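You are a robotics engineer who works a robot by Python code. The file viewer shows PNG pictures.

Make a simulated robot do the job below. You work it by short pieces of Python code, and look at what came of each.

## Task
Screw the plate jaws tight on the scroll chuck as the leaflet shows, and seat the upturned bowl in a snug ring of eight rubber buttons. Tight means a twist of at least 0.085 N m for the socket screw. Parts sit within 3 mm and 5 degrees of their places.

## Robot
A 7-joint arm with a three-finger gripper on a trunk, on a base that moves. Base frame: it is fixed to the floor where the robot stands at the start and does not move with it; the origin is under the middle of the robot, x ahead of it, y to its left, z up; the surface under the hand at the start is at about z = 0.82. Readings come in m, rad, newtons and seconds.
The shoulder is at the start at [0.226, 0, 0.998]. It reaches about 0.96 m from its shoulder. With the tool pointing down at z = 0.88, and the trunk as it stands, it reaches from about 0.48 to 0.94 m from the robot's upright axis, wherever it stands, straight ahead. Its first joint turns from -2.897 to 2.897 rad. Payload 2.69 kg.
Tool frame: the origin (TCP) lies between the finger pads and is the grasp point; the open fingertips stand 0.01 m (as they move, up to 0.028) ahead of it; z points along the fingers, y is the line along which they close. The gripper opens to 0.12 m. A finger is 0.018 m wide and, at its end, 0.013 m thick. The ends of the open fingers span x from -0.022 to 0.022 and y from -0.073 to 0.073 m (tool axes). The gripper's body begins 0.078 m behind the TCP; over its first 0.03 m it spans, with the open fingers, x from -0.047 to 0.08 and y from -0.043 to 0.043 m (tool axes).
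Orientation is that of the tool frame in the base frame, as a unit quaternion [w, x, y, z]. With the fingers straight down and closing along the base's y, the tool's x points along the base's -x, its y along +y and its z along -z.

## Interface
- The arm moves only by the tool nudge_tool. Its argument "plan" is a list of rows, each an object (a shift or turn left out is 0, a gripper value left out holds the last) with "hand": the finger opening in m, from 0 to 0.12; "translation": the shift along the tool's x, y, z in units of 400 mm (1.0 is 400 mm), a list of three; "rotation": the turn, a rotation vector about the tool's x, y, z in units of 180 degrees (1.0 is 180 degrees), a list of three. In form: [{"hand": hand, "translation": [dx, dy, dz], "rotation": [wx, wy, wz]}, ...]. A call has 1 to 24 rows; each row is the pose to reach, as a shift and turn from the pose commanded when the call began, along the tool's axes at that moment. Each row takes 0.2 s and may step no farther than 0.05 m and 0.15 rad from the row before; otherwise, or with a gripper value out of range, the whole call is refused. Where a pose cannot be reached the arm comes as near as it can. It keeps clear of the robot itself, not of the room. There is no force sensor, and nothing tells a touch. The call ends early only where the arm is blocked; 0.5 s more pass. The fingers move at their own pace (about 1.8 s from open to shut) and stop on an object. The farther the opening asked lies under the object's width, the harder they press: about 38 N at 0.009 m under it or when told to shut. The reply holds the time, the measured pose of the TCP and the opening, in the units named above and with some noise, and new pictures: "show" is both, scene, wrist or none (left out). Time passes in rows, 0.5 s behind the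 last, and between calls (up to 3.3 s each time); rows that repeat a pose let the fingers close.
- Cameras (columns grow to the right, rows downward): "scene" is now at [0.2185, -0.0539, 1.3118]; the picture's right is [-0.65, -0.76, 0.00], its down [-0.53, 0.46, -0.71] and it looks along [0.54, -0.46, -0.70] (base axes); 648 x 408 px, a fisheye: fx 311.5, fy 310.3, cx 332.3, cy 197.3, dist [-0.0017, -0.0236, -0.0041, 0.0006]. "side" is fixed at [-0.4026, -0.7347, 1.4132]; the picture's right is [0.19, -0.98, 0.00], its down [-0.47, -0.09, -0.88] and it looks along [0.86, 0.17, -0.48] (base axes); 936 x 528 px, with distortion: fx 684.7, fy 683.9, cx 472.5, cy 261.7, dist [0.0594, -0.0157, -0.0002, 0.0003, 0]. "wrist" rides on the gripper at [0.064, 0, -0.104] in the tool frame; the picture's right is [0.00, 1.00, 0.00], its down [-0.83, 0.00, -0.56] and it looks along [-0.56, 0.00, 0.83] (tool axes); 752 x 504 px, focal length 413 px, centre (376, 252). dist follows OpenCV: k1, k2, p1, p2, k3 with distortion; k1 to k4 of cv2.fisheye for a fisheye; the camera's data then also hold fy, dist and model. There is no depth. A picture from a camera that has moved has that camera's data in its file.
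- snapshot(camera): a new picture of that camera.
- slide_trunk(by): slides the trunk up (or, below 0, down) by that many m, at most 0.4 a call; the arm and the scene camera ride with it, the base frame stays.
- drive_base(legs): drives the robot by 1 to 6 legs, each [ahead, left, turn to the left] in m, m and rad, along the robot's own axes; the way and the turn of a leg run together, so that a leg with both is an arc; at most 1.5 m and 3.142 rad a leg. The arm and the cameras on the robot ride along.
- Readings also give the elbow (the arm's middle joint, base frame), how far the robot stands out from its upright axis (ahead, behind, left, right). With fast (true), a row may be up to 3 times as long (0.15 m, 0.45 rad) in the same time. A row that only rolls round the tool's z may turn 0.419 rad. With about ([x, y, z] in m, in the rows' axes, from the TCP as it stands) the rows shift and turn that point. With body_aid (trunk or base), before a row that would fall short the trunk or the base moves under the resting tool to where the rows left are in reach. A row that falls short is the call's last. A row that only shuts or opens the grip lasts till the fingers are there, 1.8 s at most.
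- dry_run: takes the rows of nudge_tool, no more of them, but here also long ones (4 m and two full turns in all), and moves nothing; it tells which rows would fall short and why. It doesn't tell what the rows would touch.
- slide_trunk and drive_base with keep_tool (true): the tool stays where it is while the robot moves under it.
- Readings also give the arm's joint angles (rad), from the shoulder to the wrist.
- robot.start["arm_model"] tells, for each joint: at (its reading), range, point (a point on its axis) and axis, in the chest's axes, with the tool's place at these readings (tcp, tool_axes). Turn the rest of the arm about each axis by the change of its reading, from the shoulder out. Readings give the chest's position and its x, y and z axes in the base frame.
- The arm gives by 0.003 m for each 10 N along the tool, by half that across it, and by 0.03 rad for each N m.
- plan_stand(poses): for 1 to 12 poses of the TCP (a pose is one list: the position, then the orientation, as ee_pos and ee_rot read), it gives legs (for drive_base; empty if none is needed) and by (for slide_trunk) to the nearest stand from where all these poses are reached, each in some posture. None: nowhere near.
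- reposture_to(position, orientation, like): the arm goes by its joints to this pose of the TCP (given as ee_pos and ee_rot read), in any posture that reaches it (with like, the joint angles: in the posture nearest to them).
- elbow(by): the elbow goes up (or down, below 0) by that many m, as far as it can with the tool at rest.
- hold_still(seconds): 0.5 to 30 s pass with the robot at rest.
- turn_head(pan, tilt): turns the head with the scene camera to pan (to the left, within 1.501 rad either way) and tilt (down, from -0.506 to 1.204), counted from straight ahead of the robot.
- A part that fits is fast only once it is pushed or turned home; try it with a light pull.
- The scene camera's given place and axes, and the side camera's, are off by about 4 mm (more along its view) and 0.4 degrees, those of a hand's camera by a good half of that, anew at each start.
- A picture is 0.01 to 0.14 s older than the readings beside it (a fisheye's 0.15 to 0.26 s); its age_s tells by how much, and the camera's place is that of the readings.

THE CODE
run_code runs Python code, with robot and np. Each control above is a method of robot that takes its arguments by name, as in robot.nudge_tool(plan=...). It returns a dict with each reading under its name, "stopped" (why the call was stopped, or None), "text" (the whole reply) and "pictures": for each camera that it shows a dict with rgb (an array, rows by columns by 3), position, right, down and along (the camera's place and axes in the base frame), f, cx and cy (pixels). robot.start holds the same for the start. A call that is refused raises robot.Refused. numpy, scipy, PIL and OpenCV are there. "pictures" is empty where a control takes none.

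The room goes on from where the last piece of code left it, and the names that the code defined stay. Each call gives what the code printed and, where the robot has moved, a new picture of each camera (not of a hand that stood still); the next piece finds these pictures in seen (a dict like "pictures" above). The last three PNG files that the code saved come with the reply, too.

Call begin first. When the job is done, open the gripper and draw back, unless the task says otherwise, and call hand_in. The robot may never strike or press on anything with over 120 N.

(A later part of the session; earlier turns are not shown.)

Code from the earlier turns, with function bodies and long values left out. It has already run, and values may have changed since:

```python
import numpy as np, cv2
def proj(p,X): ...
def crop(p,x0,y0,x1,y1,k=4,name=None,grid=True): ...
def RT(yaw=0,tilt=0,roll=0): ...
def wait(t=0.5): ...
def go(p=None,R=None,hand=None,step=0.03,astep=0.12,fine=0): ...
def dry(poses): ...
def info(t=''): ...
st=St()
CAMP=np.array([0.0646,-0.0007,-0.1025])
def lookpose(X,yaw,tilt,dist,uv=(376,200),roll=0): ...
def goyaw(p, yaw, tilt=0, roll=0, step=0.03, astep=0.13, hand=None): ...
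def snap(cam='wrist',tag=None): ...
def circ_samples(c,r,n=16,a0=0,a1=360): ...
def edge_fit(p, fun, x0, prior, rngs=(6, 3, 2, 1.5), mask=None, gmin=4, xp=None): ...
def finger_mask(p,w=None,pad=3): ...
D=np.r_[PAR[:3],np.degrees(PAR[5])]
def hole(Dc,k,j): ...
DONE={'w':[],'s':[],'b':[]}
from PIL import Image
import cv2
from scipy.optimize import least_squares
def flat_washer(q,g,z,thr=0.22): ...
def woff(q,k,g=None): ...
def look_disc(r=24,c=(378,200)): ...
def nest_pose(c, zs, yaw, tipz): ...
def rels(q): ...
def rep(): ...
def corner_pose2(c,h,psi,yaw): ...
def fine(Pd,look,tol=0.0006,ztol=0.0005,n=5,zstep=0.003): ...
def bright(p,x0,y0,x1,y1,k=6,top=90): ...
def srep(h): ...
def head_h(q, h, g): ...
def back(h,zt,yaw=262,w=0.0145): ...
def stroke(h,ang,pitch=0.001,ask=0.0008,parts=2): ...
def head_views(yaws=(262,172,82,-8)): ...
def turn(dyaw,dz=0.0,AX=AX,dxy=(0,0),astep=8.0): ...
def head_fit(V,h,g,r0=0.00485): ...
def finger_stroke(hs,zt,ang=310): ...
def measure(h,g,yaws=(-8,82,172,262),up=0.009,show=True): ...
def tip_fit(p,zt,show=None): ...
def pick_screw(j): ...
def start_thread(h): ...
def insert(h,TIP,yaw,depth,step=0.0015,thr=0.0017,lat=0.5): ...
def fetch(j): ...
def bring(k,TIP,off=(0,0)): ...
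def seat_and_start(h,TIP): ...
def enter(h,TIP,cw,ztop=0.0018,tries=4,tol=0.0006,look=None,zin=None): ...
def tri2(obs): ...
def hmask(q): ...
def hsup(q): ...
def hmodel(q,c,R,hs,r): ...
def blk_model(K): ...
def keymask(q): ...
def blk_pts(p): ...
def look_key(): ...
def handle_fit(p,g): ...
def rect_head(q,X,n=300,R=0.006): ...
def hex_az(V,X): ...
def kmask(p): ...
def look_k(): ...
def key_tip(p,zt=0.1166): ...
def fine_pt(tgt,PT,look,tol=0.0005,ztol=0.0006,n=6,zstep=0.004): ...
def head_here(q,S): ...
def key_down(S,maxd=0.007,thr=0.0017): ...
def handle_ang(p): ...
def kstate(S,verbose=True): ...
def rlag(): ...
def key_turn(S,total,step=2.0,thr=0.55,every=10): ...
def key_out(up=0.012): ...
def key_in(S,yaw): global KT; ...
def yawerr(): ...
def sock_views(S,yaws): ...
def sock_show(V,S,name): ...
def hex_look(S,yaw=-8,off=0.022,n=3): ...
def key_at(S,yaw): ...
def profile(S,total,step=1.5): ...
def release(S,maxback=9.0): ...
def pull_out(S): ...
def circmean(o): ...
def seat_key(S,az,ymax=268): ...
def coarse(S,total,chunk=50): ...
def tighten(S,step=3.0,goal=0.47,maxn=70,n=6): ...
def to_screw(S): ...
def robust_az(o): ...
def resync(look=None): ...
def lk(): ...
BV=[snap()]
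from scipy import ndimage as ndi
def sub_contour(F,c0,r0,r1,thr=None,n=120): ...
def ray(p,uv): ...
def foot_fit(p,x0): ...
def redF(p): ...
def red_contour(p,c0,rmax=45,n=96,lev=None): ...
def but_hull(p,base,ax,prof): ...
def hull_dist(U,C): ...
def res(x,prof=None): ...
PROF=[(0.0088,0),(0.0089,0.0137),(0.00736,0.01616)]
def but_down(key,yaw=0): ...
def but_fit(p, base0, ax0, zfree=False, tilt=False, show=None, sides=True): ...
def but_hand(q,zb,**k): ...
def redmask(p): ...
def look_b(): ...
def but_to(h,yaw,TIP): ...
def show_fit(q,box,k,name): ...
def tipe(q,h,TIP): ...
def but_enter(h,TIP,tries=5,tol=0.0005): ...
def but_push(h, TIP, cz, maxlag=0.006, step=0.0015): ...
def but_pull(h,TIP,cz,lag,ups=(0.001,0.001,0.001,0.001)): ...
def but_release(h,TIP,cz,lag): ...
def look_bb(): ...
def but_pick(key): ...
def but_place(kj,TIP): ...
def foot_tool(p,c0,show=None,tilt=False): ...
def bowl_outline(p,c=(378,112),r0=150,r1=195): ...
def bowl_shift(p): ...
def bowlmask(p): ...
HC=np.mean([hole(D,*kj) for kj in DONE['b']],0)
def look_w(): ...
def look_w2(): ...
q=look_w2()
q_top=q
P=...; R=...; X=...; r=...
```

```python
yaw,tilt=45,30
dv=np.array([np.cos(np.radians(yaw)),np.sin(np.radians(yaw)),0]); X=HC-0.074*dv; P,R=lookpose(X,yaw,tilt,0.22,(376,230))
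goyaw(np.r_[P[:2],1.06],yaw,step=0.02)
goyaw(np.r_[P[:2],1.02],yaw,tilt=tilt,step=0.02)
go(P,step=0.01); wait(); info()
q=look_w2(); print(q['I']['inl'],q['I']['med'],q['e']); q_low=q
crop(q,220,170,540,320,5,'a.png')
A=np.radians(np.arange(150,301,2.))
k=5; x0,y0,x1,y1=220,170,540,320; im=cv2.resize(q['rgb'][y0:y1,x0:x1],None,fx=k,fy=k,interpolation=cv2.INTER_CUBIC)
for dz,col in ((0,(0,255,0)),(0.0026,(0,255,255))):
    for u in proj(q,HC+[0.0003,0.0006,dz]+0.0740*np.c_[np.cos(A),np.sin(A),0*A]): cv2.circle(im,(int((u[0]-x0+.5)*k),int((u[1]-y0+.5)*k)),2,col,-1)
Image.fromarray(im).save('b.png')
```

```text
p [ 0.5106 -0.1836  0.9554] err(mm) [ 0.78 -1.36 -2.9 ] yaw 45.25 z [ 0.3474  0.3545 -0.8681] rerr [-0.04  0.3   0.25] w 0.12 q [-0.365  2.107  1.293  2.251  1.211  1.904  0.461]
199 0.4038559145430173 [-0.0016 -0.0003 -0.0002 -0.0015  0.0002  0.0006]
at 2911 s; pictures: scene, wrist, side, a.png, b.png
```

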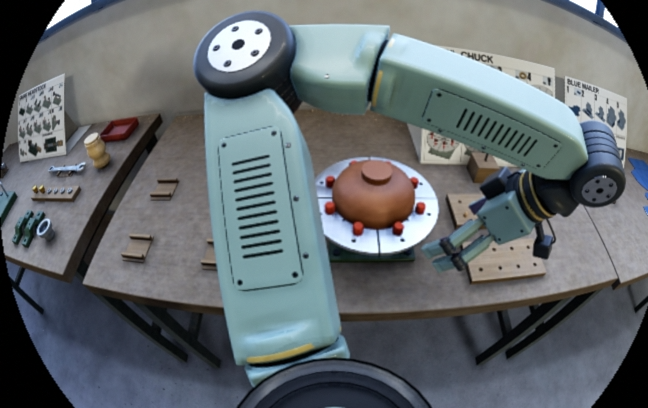

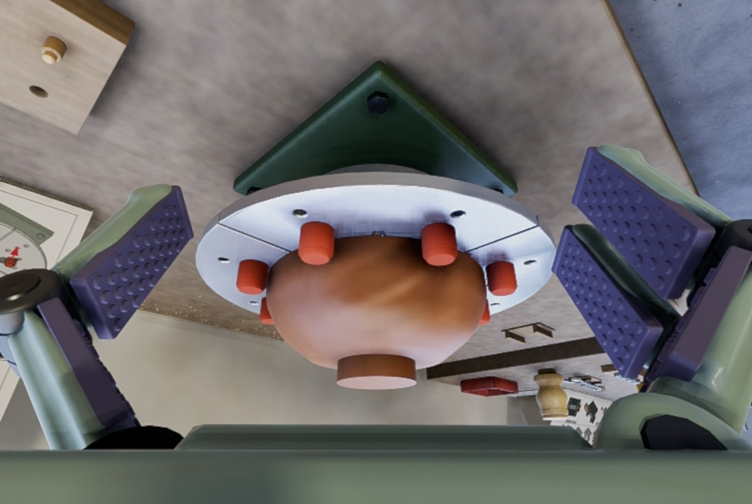

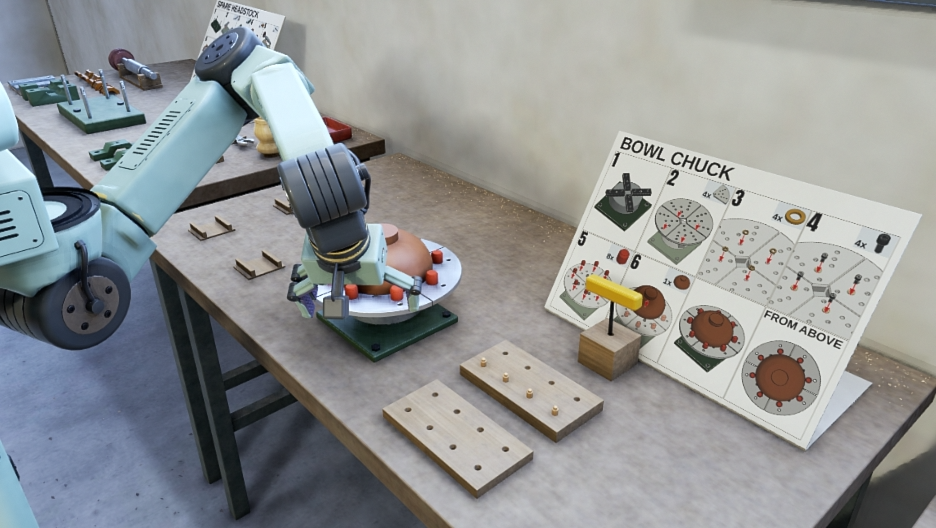

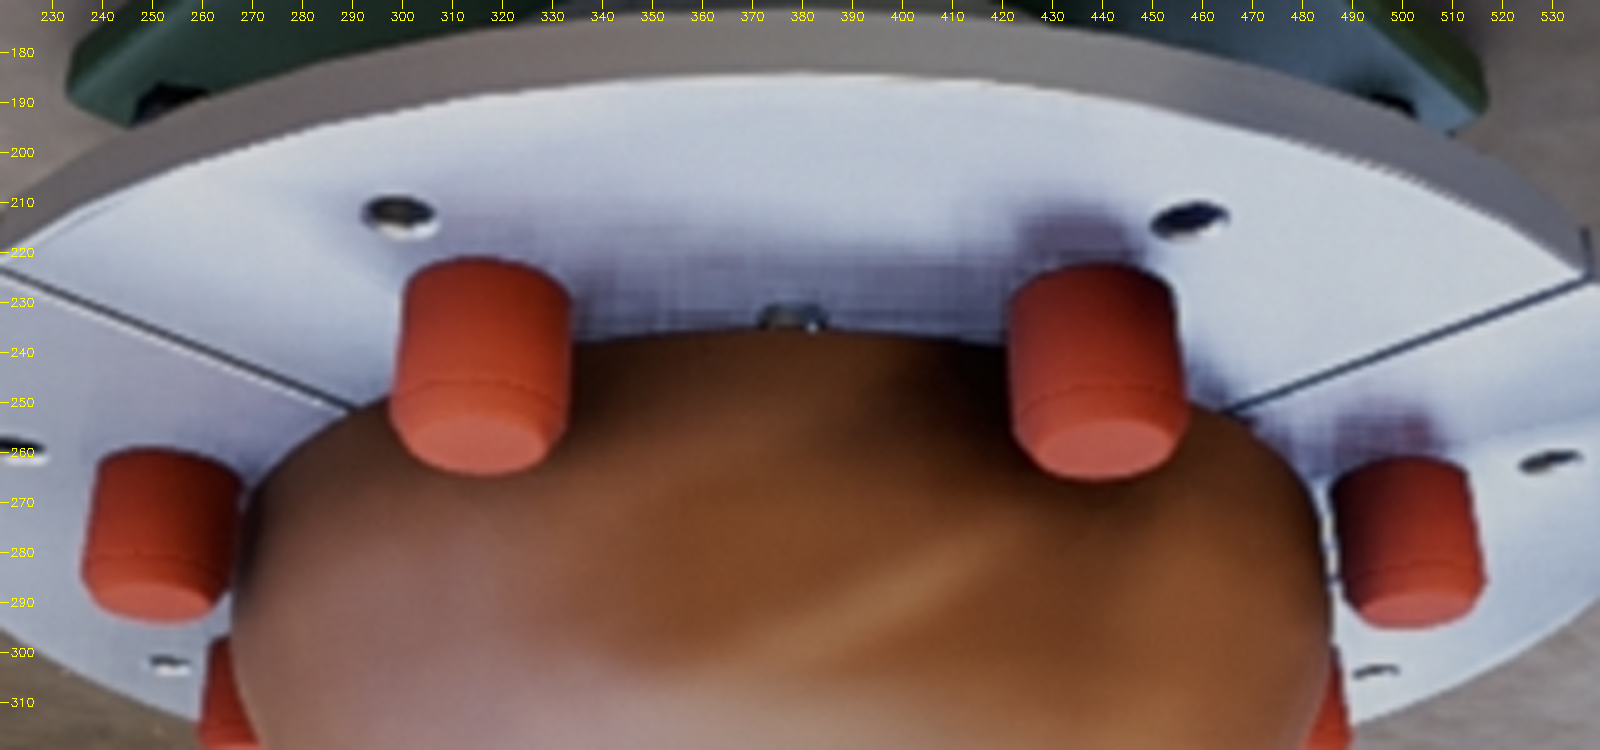

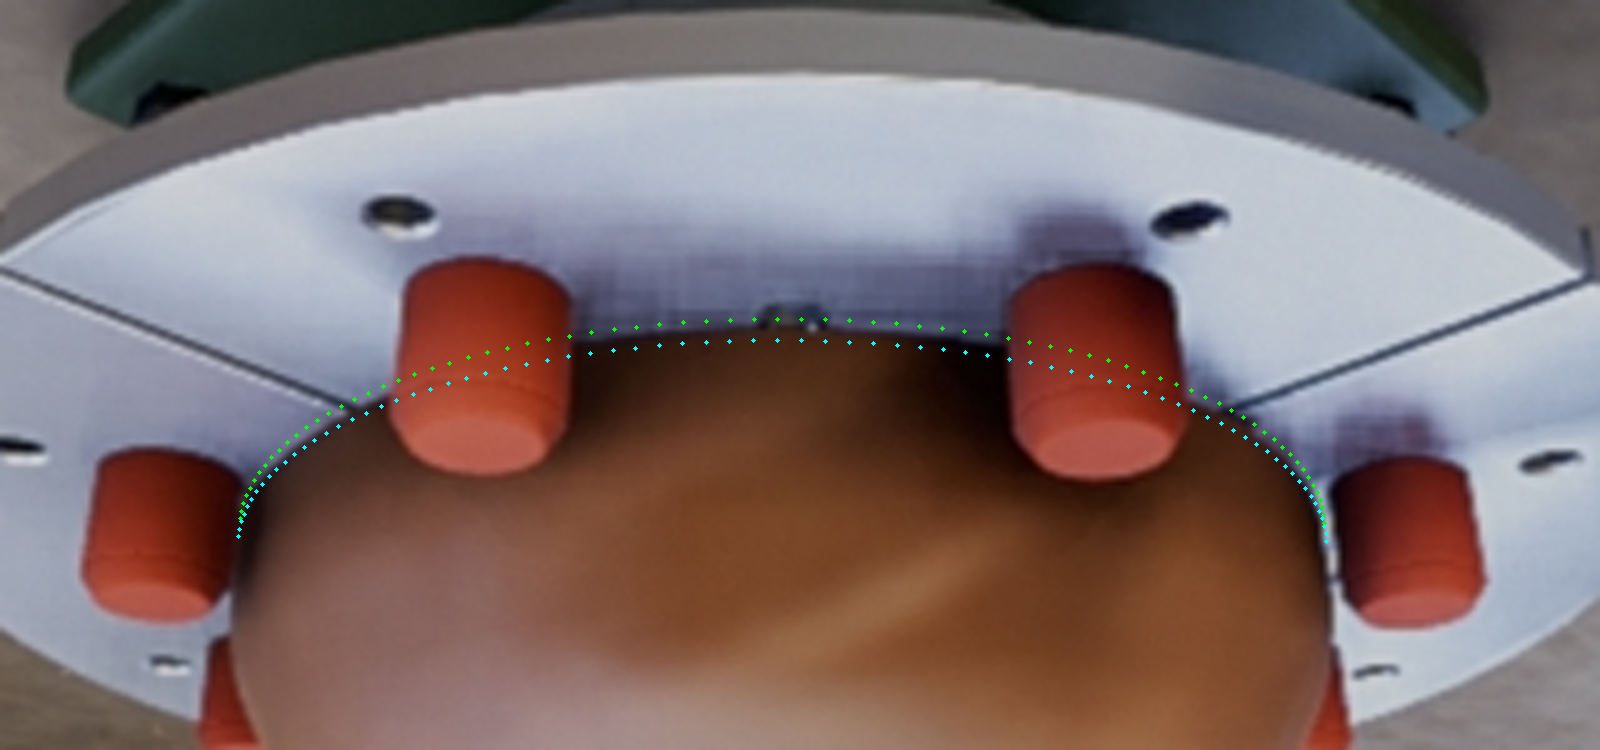

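```python
def shifted(p,d):
    r=dict(p); r['position']=p['position']+d; return r
Cf=np.array([0.9157,0.0005,0.8841]); AV=[]
for p in BV:
    def fun(x):
        X,T=circ_samples(x[:3],0.02515,n=72); return p,X,T
    x,I=edge_fit(p,fun,Cf.copy(),[0.01]*3,rngs=(8,4,2,1.5),gmin=1.5); AV.append(shifted(p,Cf-x)); print(np.round((x-Cf)*1e3,2),I['inl'])
gu,gv=np.meshgrid(np.arange(0.80,1.08,0.0006),np.arange(-0.14,0.14,0.0006),indexing='ij')
def warp(p,z):
    U=proj(p,np.c_[gu.ravel(),gv.ravel(),np.full(gu.size,z)]); g=p['rgb'].astype(float).mean(2); g=ndi.gaussian_filter(g,0.7)-ndi.gaussian_filter(g,4)
    bad=finger_mask(p,pad=10)|ndi.binary_dilation(ndi.binary_opening(ndi.gaussian_filter(redF(p),1)>0.15,iterations=3),iterations=14); bad[420:]=True
    v=ndi.map_coordinates(g,[U[:,1],U[:,0]],order=1); m=ndi.map_coordinates((~bad).astype(float),[U[:,1],U[:,0]],order=0,cval=0)>0.5
    return v,m
zs=np.arange(0.812,0.826,0.001); S={}
for z in zs:
    Wp=[warp(p,z) for p in AV]
    for i in range(5):
        for j in range(i):
            m=Wp[i][1]&Wp[j][1]; S.setdefault((i,j),[]).append(np.corrcoef(Wp[i][0][m],Wp[j][0][m])[0,1])
for k,s in S.items():
    s=np.array(s); i=np.argmax(s); zz=zs[i]
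    if 0<i<len(s)-1: zz+=0.001*0.5*(s[i-1]-s[i+1])/(s[i-1]-2*s[i]+s[i+1])
    print(k,'table z %.4f  bowl height %.1f  ncc %.2f'%(zz,(Cf[2]-zz)*1e3,s[i]))
```

```text
[1.   0.29 0.49] 72
[-1.05 -0.16  0.16] 72
[ 0.06 -1.48 -0.5 ] 72
[0.53 0.33 0.43] 72
[-1.25  0.86 -0.29] 72
(1, 0) table z 0.8208  bowl height 63.3  ncc 0.91
(2, 0) table z 0.8203  bowl height 63.8  ncc 0.93
(2, 1) table z 0.8190  bowl height 65.1  ncc 0.93
(3, 0) table z 0.8185  bowl height 65.6  ncc 0.91
(3, 1) table z 0.8193  bowl height 64.8  ncc 0.92
(3, 2) table z 0.8192  bowl height 64.9  ncc 0.88
(4, 0) table z 0.8193  bowl height 64.8  ncc 0.80
(4, 1) table z 0.8198  bowl height 64.3  ncc 0.84
(4, 2) table z 0.8197  bowl height 64.4  ncc 0.79
(4, 3) table z 0.8200  bowl height 64.1  ncc 0.91
at 2911 s; pictures: none, as the robot has not moved
```

```python
def edge_pts(q,X,T,rng=3.0,chan=None,gmin=2):
    U=proj(q,X); U2=proj(q,X+T*1e-4); t=U2-U; t/=np.linalg.norm(t,axis=1)[:,None]; n=np.c_[-t[:,1],t[:,0]]
    s=np.arange(-rng,rng+0.01,0.1); im=q['rgb'].astype(float); im=im.mean(2) if chan is None else im[...,chan]
    out=[]
    for u,nn in zip(U,n):
        v=ndi.map_coordinates(im,[u[1]+s*nn[1],u[0]+s*nn[0]],order=3,prefilter=False); g=abs(np.gradient(v,0.1)); i=np.argmax(g)
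        if 0<i<len(s)-1 and g[i]>gmin and 2<u[1]<420: out.append(u+s[i]*nn)
    return np.array(out)
def circ_res(q,E,c,r):
    A=np.linspace(0,2*np.pi,721); U=proj(q,c+r*np.c_[np.cos(A),np.sin(A),0*A])
    d=np.linalg.norm(E[:,None]-U[None,:-1],axis=2); i=d.argmin(1); t=U[i+1]-U[i]; t/=np.linalg.norm(t,axis=1)[:,None]
    return (E-U[i])[:,0]*t[:,1]-(E-U[i])[:,1]*t[:,0]
c0=HC+[0.0003,0.0006,0.066]; EF=[]
for qq in (q_top,q_low):
    X,T_=circ_samples(c0,0.02515,n=90); EF.append((qq,edge_pts(qq,X,T_,gmin=1.5)))
f=least_squares(lambda x:np.concatenate([circ_res(qq,E,x[:3],x[3]) for qq,E in EF]),np.r_[c0,0.025],x_scale=1e-3,loss='soft_l1',f_scale=0.2)
print('foot',np.round((f.x-np.r_[HC,0])*1e3,2),np.median(abs(f.fun)),[len(E) for _,E in EF])
ER=[]
for qq,a0,a1 in ((q_top,165,255),(q_low,160,290)):
    X,T_=circ_samples(HC+[0.0003,0.0006,0.001],0.0738,n=120,a0=a0,a1=a1)
    keep=np.ones(len(X),bool); U=proj(qq,X)
    rb=ndi.binary_dilation(ndi.binary_opening(ndi.gaussian_filter(redF(qq),1)>0.33,iterations=3)&False,iterations=3)
    for kj in DONE['b']:
        Hh=but_hull(qq,hole(D,*kj),np.array([0,0,1.]),PROF); keep&=hull_dist(Hh,U)>4
    ER.append((qq,edge_pts(qq,X[keep],T_[keep],rng=3.5,chan=2,gmin=6)))
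cf=f.x[:2]
g=least_squares(lambda x:np.concatenate([circ_res(qq,E,np.r_[cf,x[0]],x[1]) for qq,E in ER]),[HC[2],0.074],x_scale=1e-3,loss='soft_l1',f_scale=0.2)
print('rim z above plate %.2f  R %.2f'%((g.x[0]-HC[2])*1e3,g.x[1]*1e3),np.median(abs(g.fun)),[len(E) for _,E in ER])
show_fit(q_low,(180,150,580,410),4,'a.png')
```

```text
foot [ 0.33  0.76 66.49 25.12] 0.10821449375148161 [90, 90]
rim z above plate 0.94  R 73.89 0.19091499933753853 [108, 71]
at 2911 s; pictures: a.png
```

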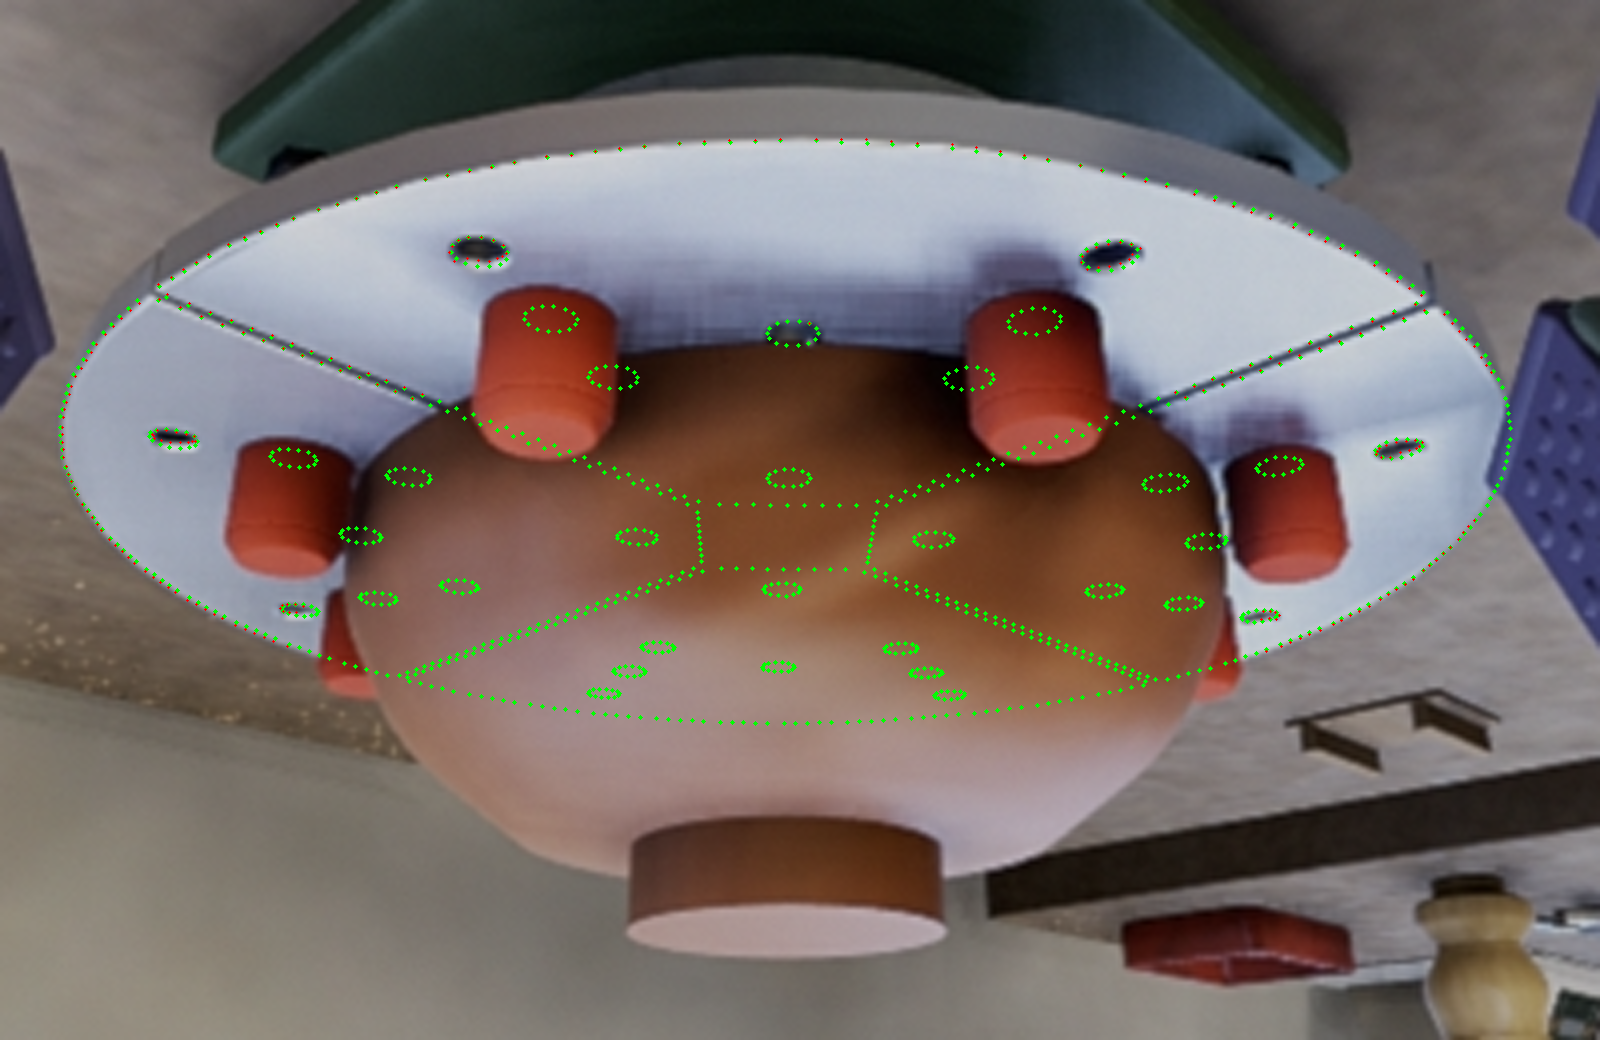

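```python
go(np.r_[st.cp[:2],1.02],step=0.015)
goyaw(np.r_[st.cp[:2],1.07],45,tilt=0,step=0.02)
yaw,tilt=-45,28
dv=np.array([np.cos(np.radians(yaw)),np.sin(np.radians(yaw)),0]); X=HC-0.074*dv; P,R=lookpose(X,yaw,tilt,0.22,(376,230))
r=dry([(np.array([0.54,-0.07,1.07]),RT(0)),(np.r_[P[:2],1.06],RT(yaw)),(np.r_[P[:2],1.02],R),(P,R)]); print(r)
if 'every row is in reach' in r:
    goyaw([0.54,-0.07,1.07],0,step=0.02)
    goyaw(np.r_[P[:2],1.06],yaw,step=0.02)
    goyaw(np.r_[P[:2],1.02],yaw,tilt=tilt,step=0.02)
    go(P,step=0.01); wait(); info()
    q=look_w2(); print(q['I']['inl'],q['I']['med'],q['e']); q_low2=q
    X,T_=circ_samples(HC+[0.0003,0.0006,0.001],0.0738,n=120,a0=70,a1=200); U=proj(q,X); keep=np.ones(len(X),bool)
    for kj in DONE['b']: keep&=hull_dist(but_hull(q,hole(D,*kj),np.array([0,0,1.]),PROF),U)>4
    E=edge_pts(q,X[keep],T_[keep],rng=3.5,chan=2,gmin=6)
    g=least_squares(lambda x:circ_res(q,E,np.r_[cf,x[0]],0.0739),[HC[2]],x_scale=1e-3,loss='soft_l1',f_scale=0.2); print('rim above plate %.2f'%((g.x[0]-HC[2])*1e3),len(E))
    crop(q,220,170,540,400,4,'a.png')
```

```text
every row is in reach
 p [0.5112 0.0407 0.9596] err(mm) [ 0.31 -0.5  -1.64] yaw -44.69 z [ 0.3355 -0.3297 -0.8825] rerr [ 0.03 -0.11  0.31] w 0.12 q [-1.524  1.367  0.824  2.515  1.176  1.686  2.904]
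217 0.29416378068125526 [-0.0008 -0.0002  0.0008  0.0006  0.0001 -0.0005]
rim above plate 0.97 70
at 2923 s; pictures: scene, wrist, side, a.png
```

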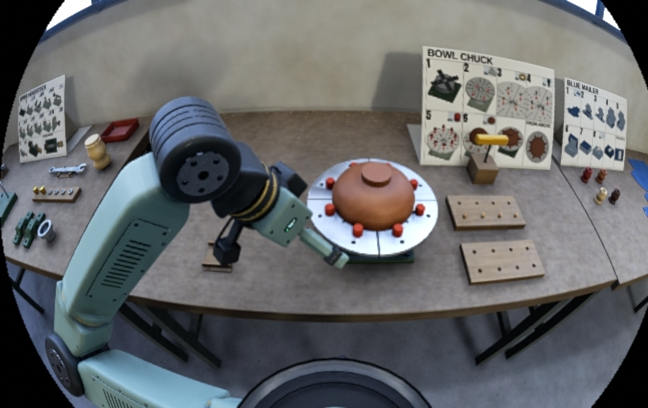

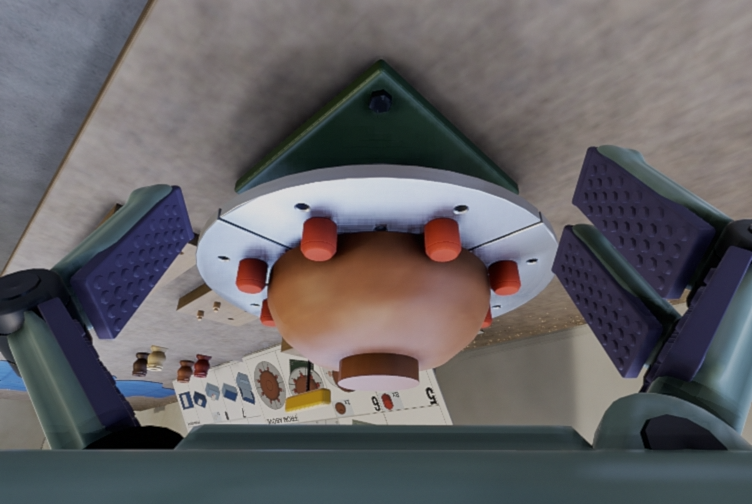

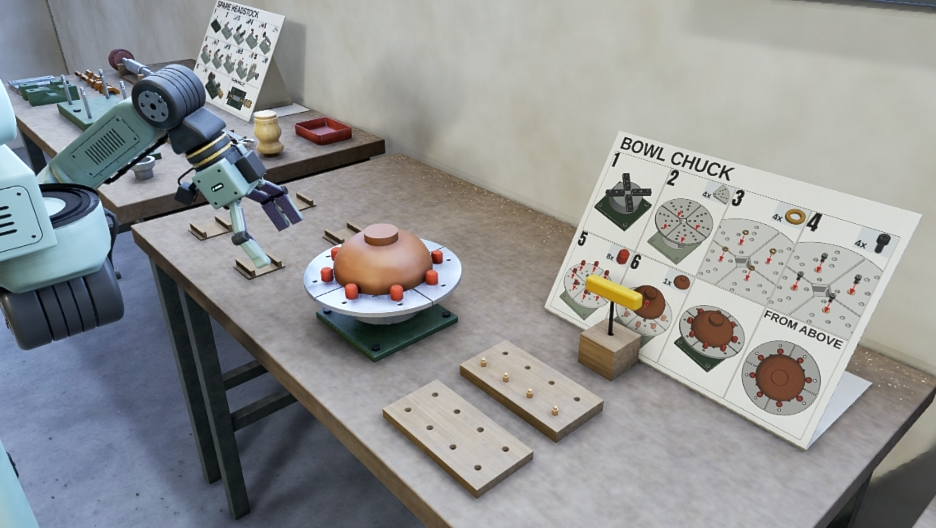

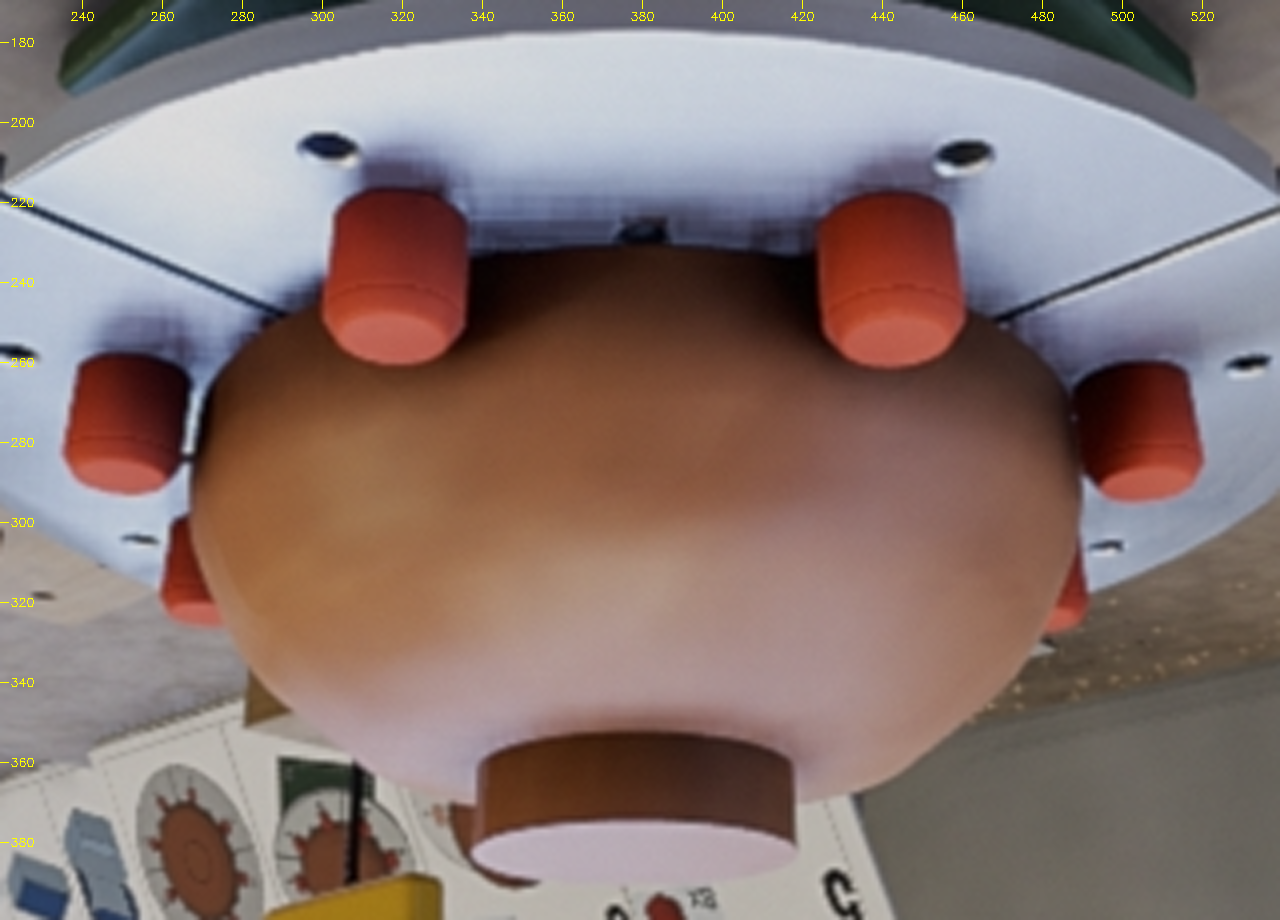

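```python
print(st.r['elbow'] if 'elbow' in st.r else st.r.keys())
go(np.r_[st.cp[:2],1.02],step=0.015)
goyaw(np.r_[st.cp[:2],1.07],-45,tilt=0,step=0.02)
goyaw([0.55,-0.07,1.13],0,step=0.02); wait(); info(); print(st.r.get('elbow'))
robot.hold_still(seconds=3)
q=look_w2(); x,I=foot_tool(q,q['TR'].T@(HC+[0,0,0.0665]-q['TP'])); print('foot',np.round((q['TP']+q['TR']@x[:3]-HC)*1e3,2),I['inl'])
crop(q,220,30,540,330,4,'a.png')
s=snap('side'); crop(s,280,180,680,500,3,'b.png')
```

```text
[0.4268, 0.1271, 0.9528]
 p [ 0.5498 -0.0694  1.1288] err(mm) [-0.22  0.57 -1.2 ] yaw 0.03 z [ 0.0032  0.0032 -1.    ] rerr [ 0.18 -0.18  0.03] w 0.12 q [-0.979  2.149  0.915  1.847  0.787  1.925  1.934]
[0.4638, -0.0644, 1.2175]
foot [ 0.22  0.66 66.53] 72
at 2932 s; pictures: scene, wrist, side, a.png, b.png
```

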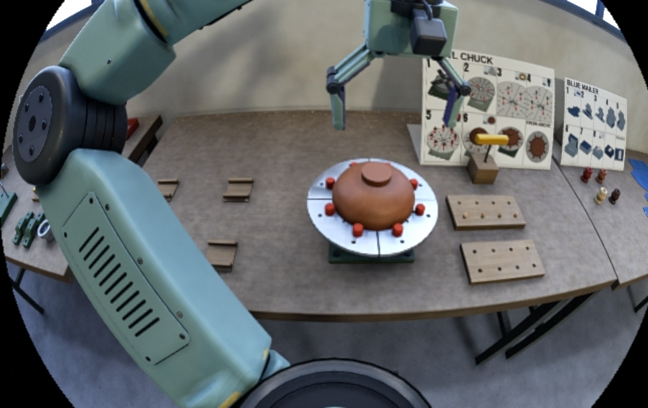

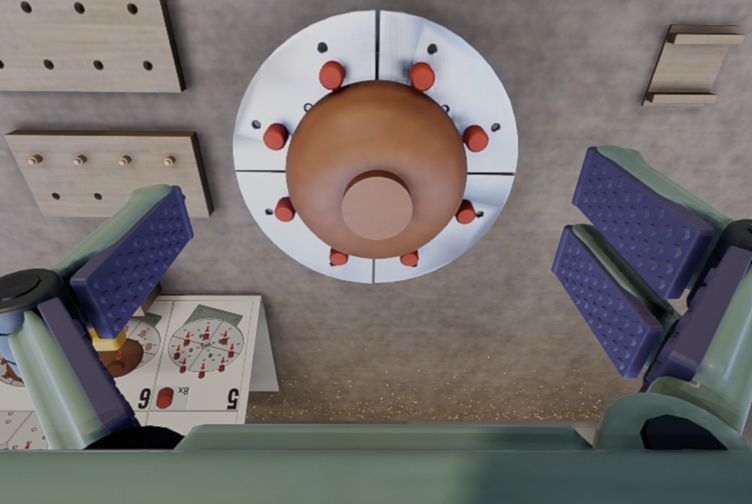

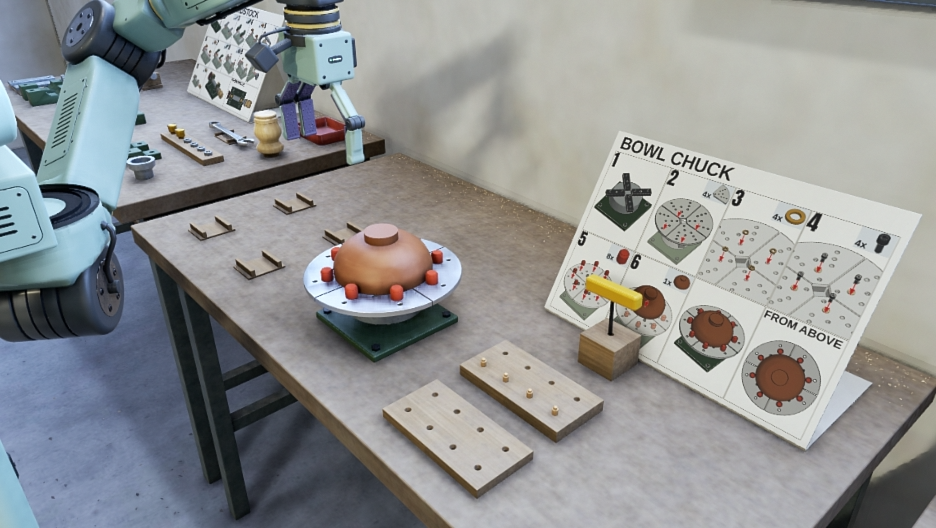

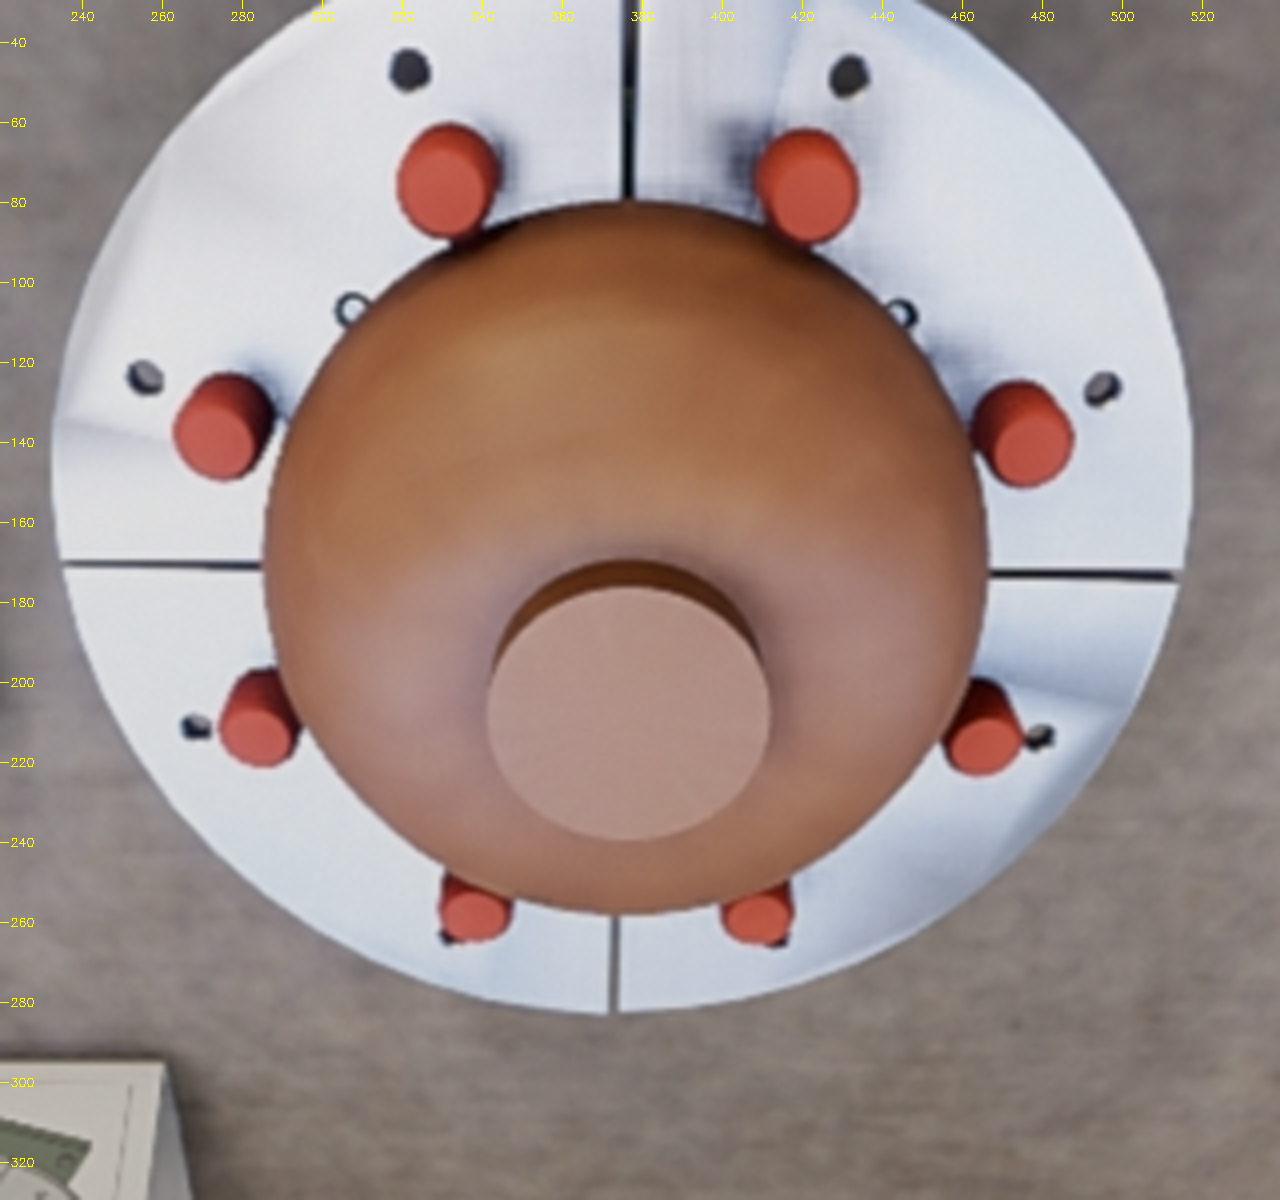

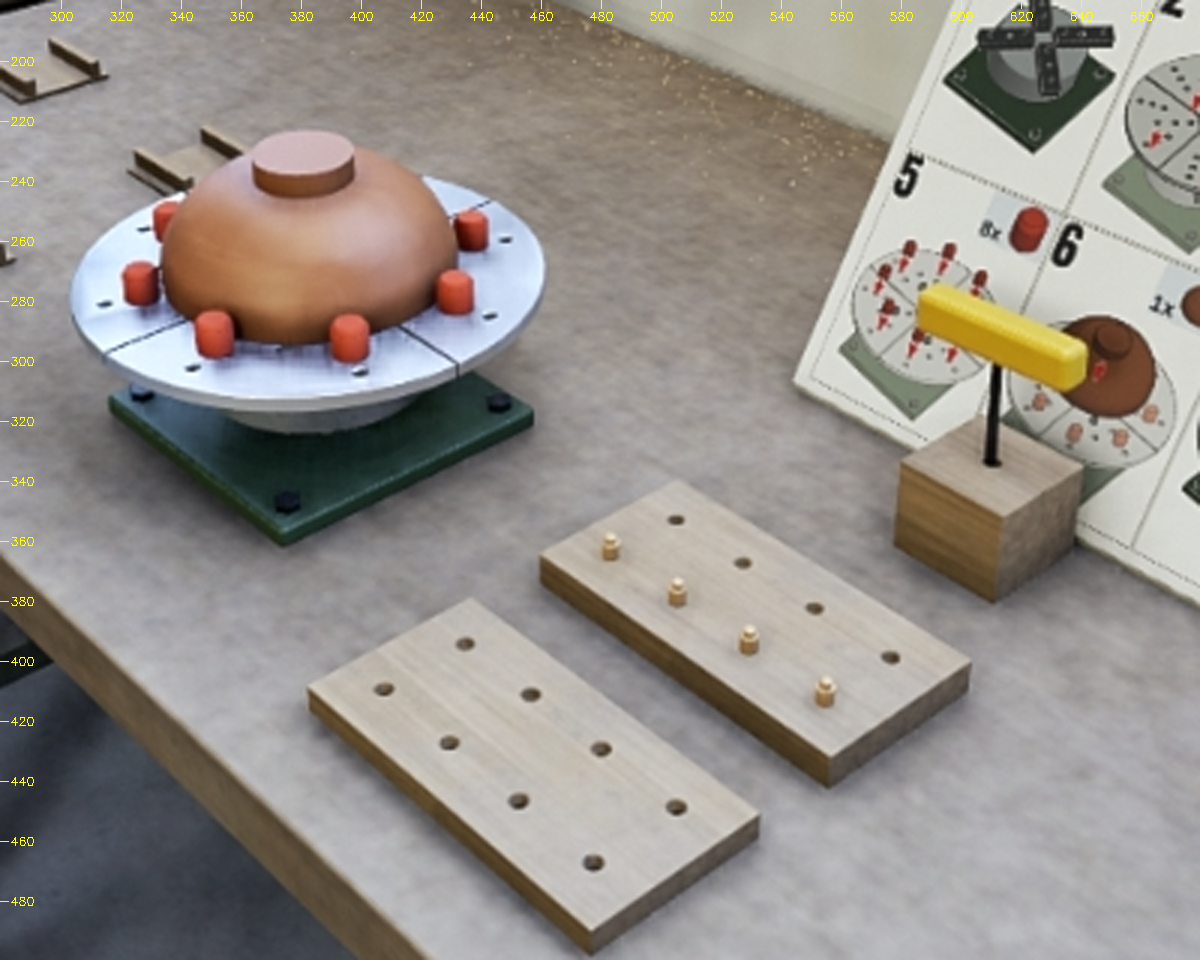

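Request:
hand_in()

```text
Handed in.
```

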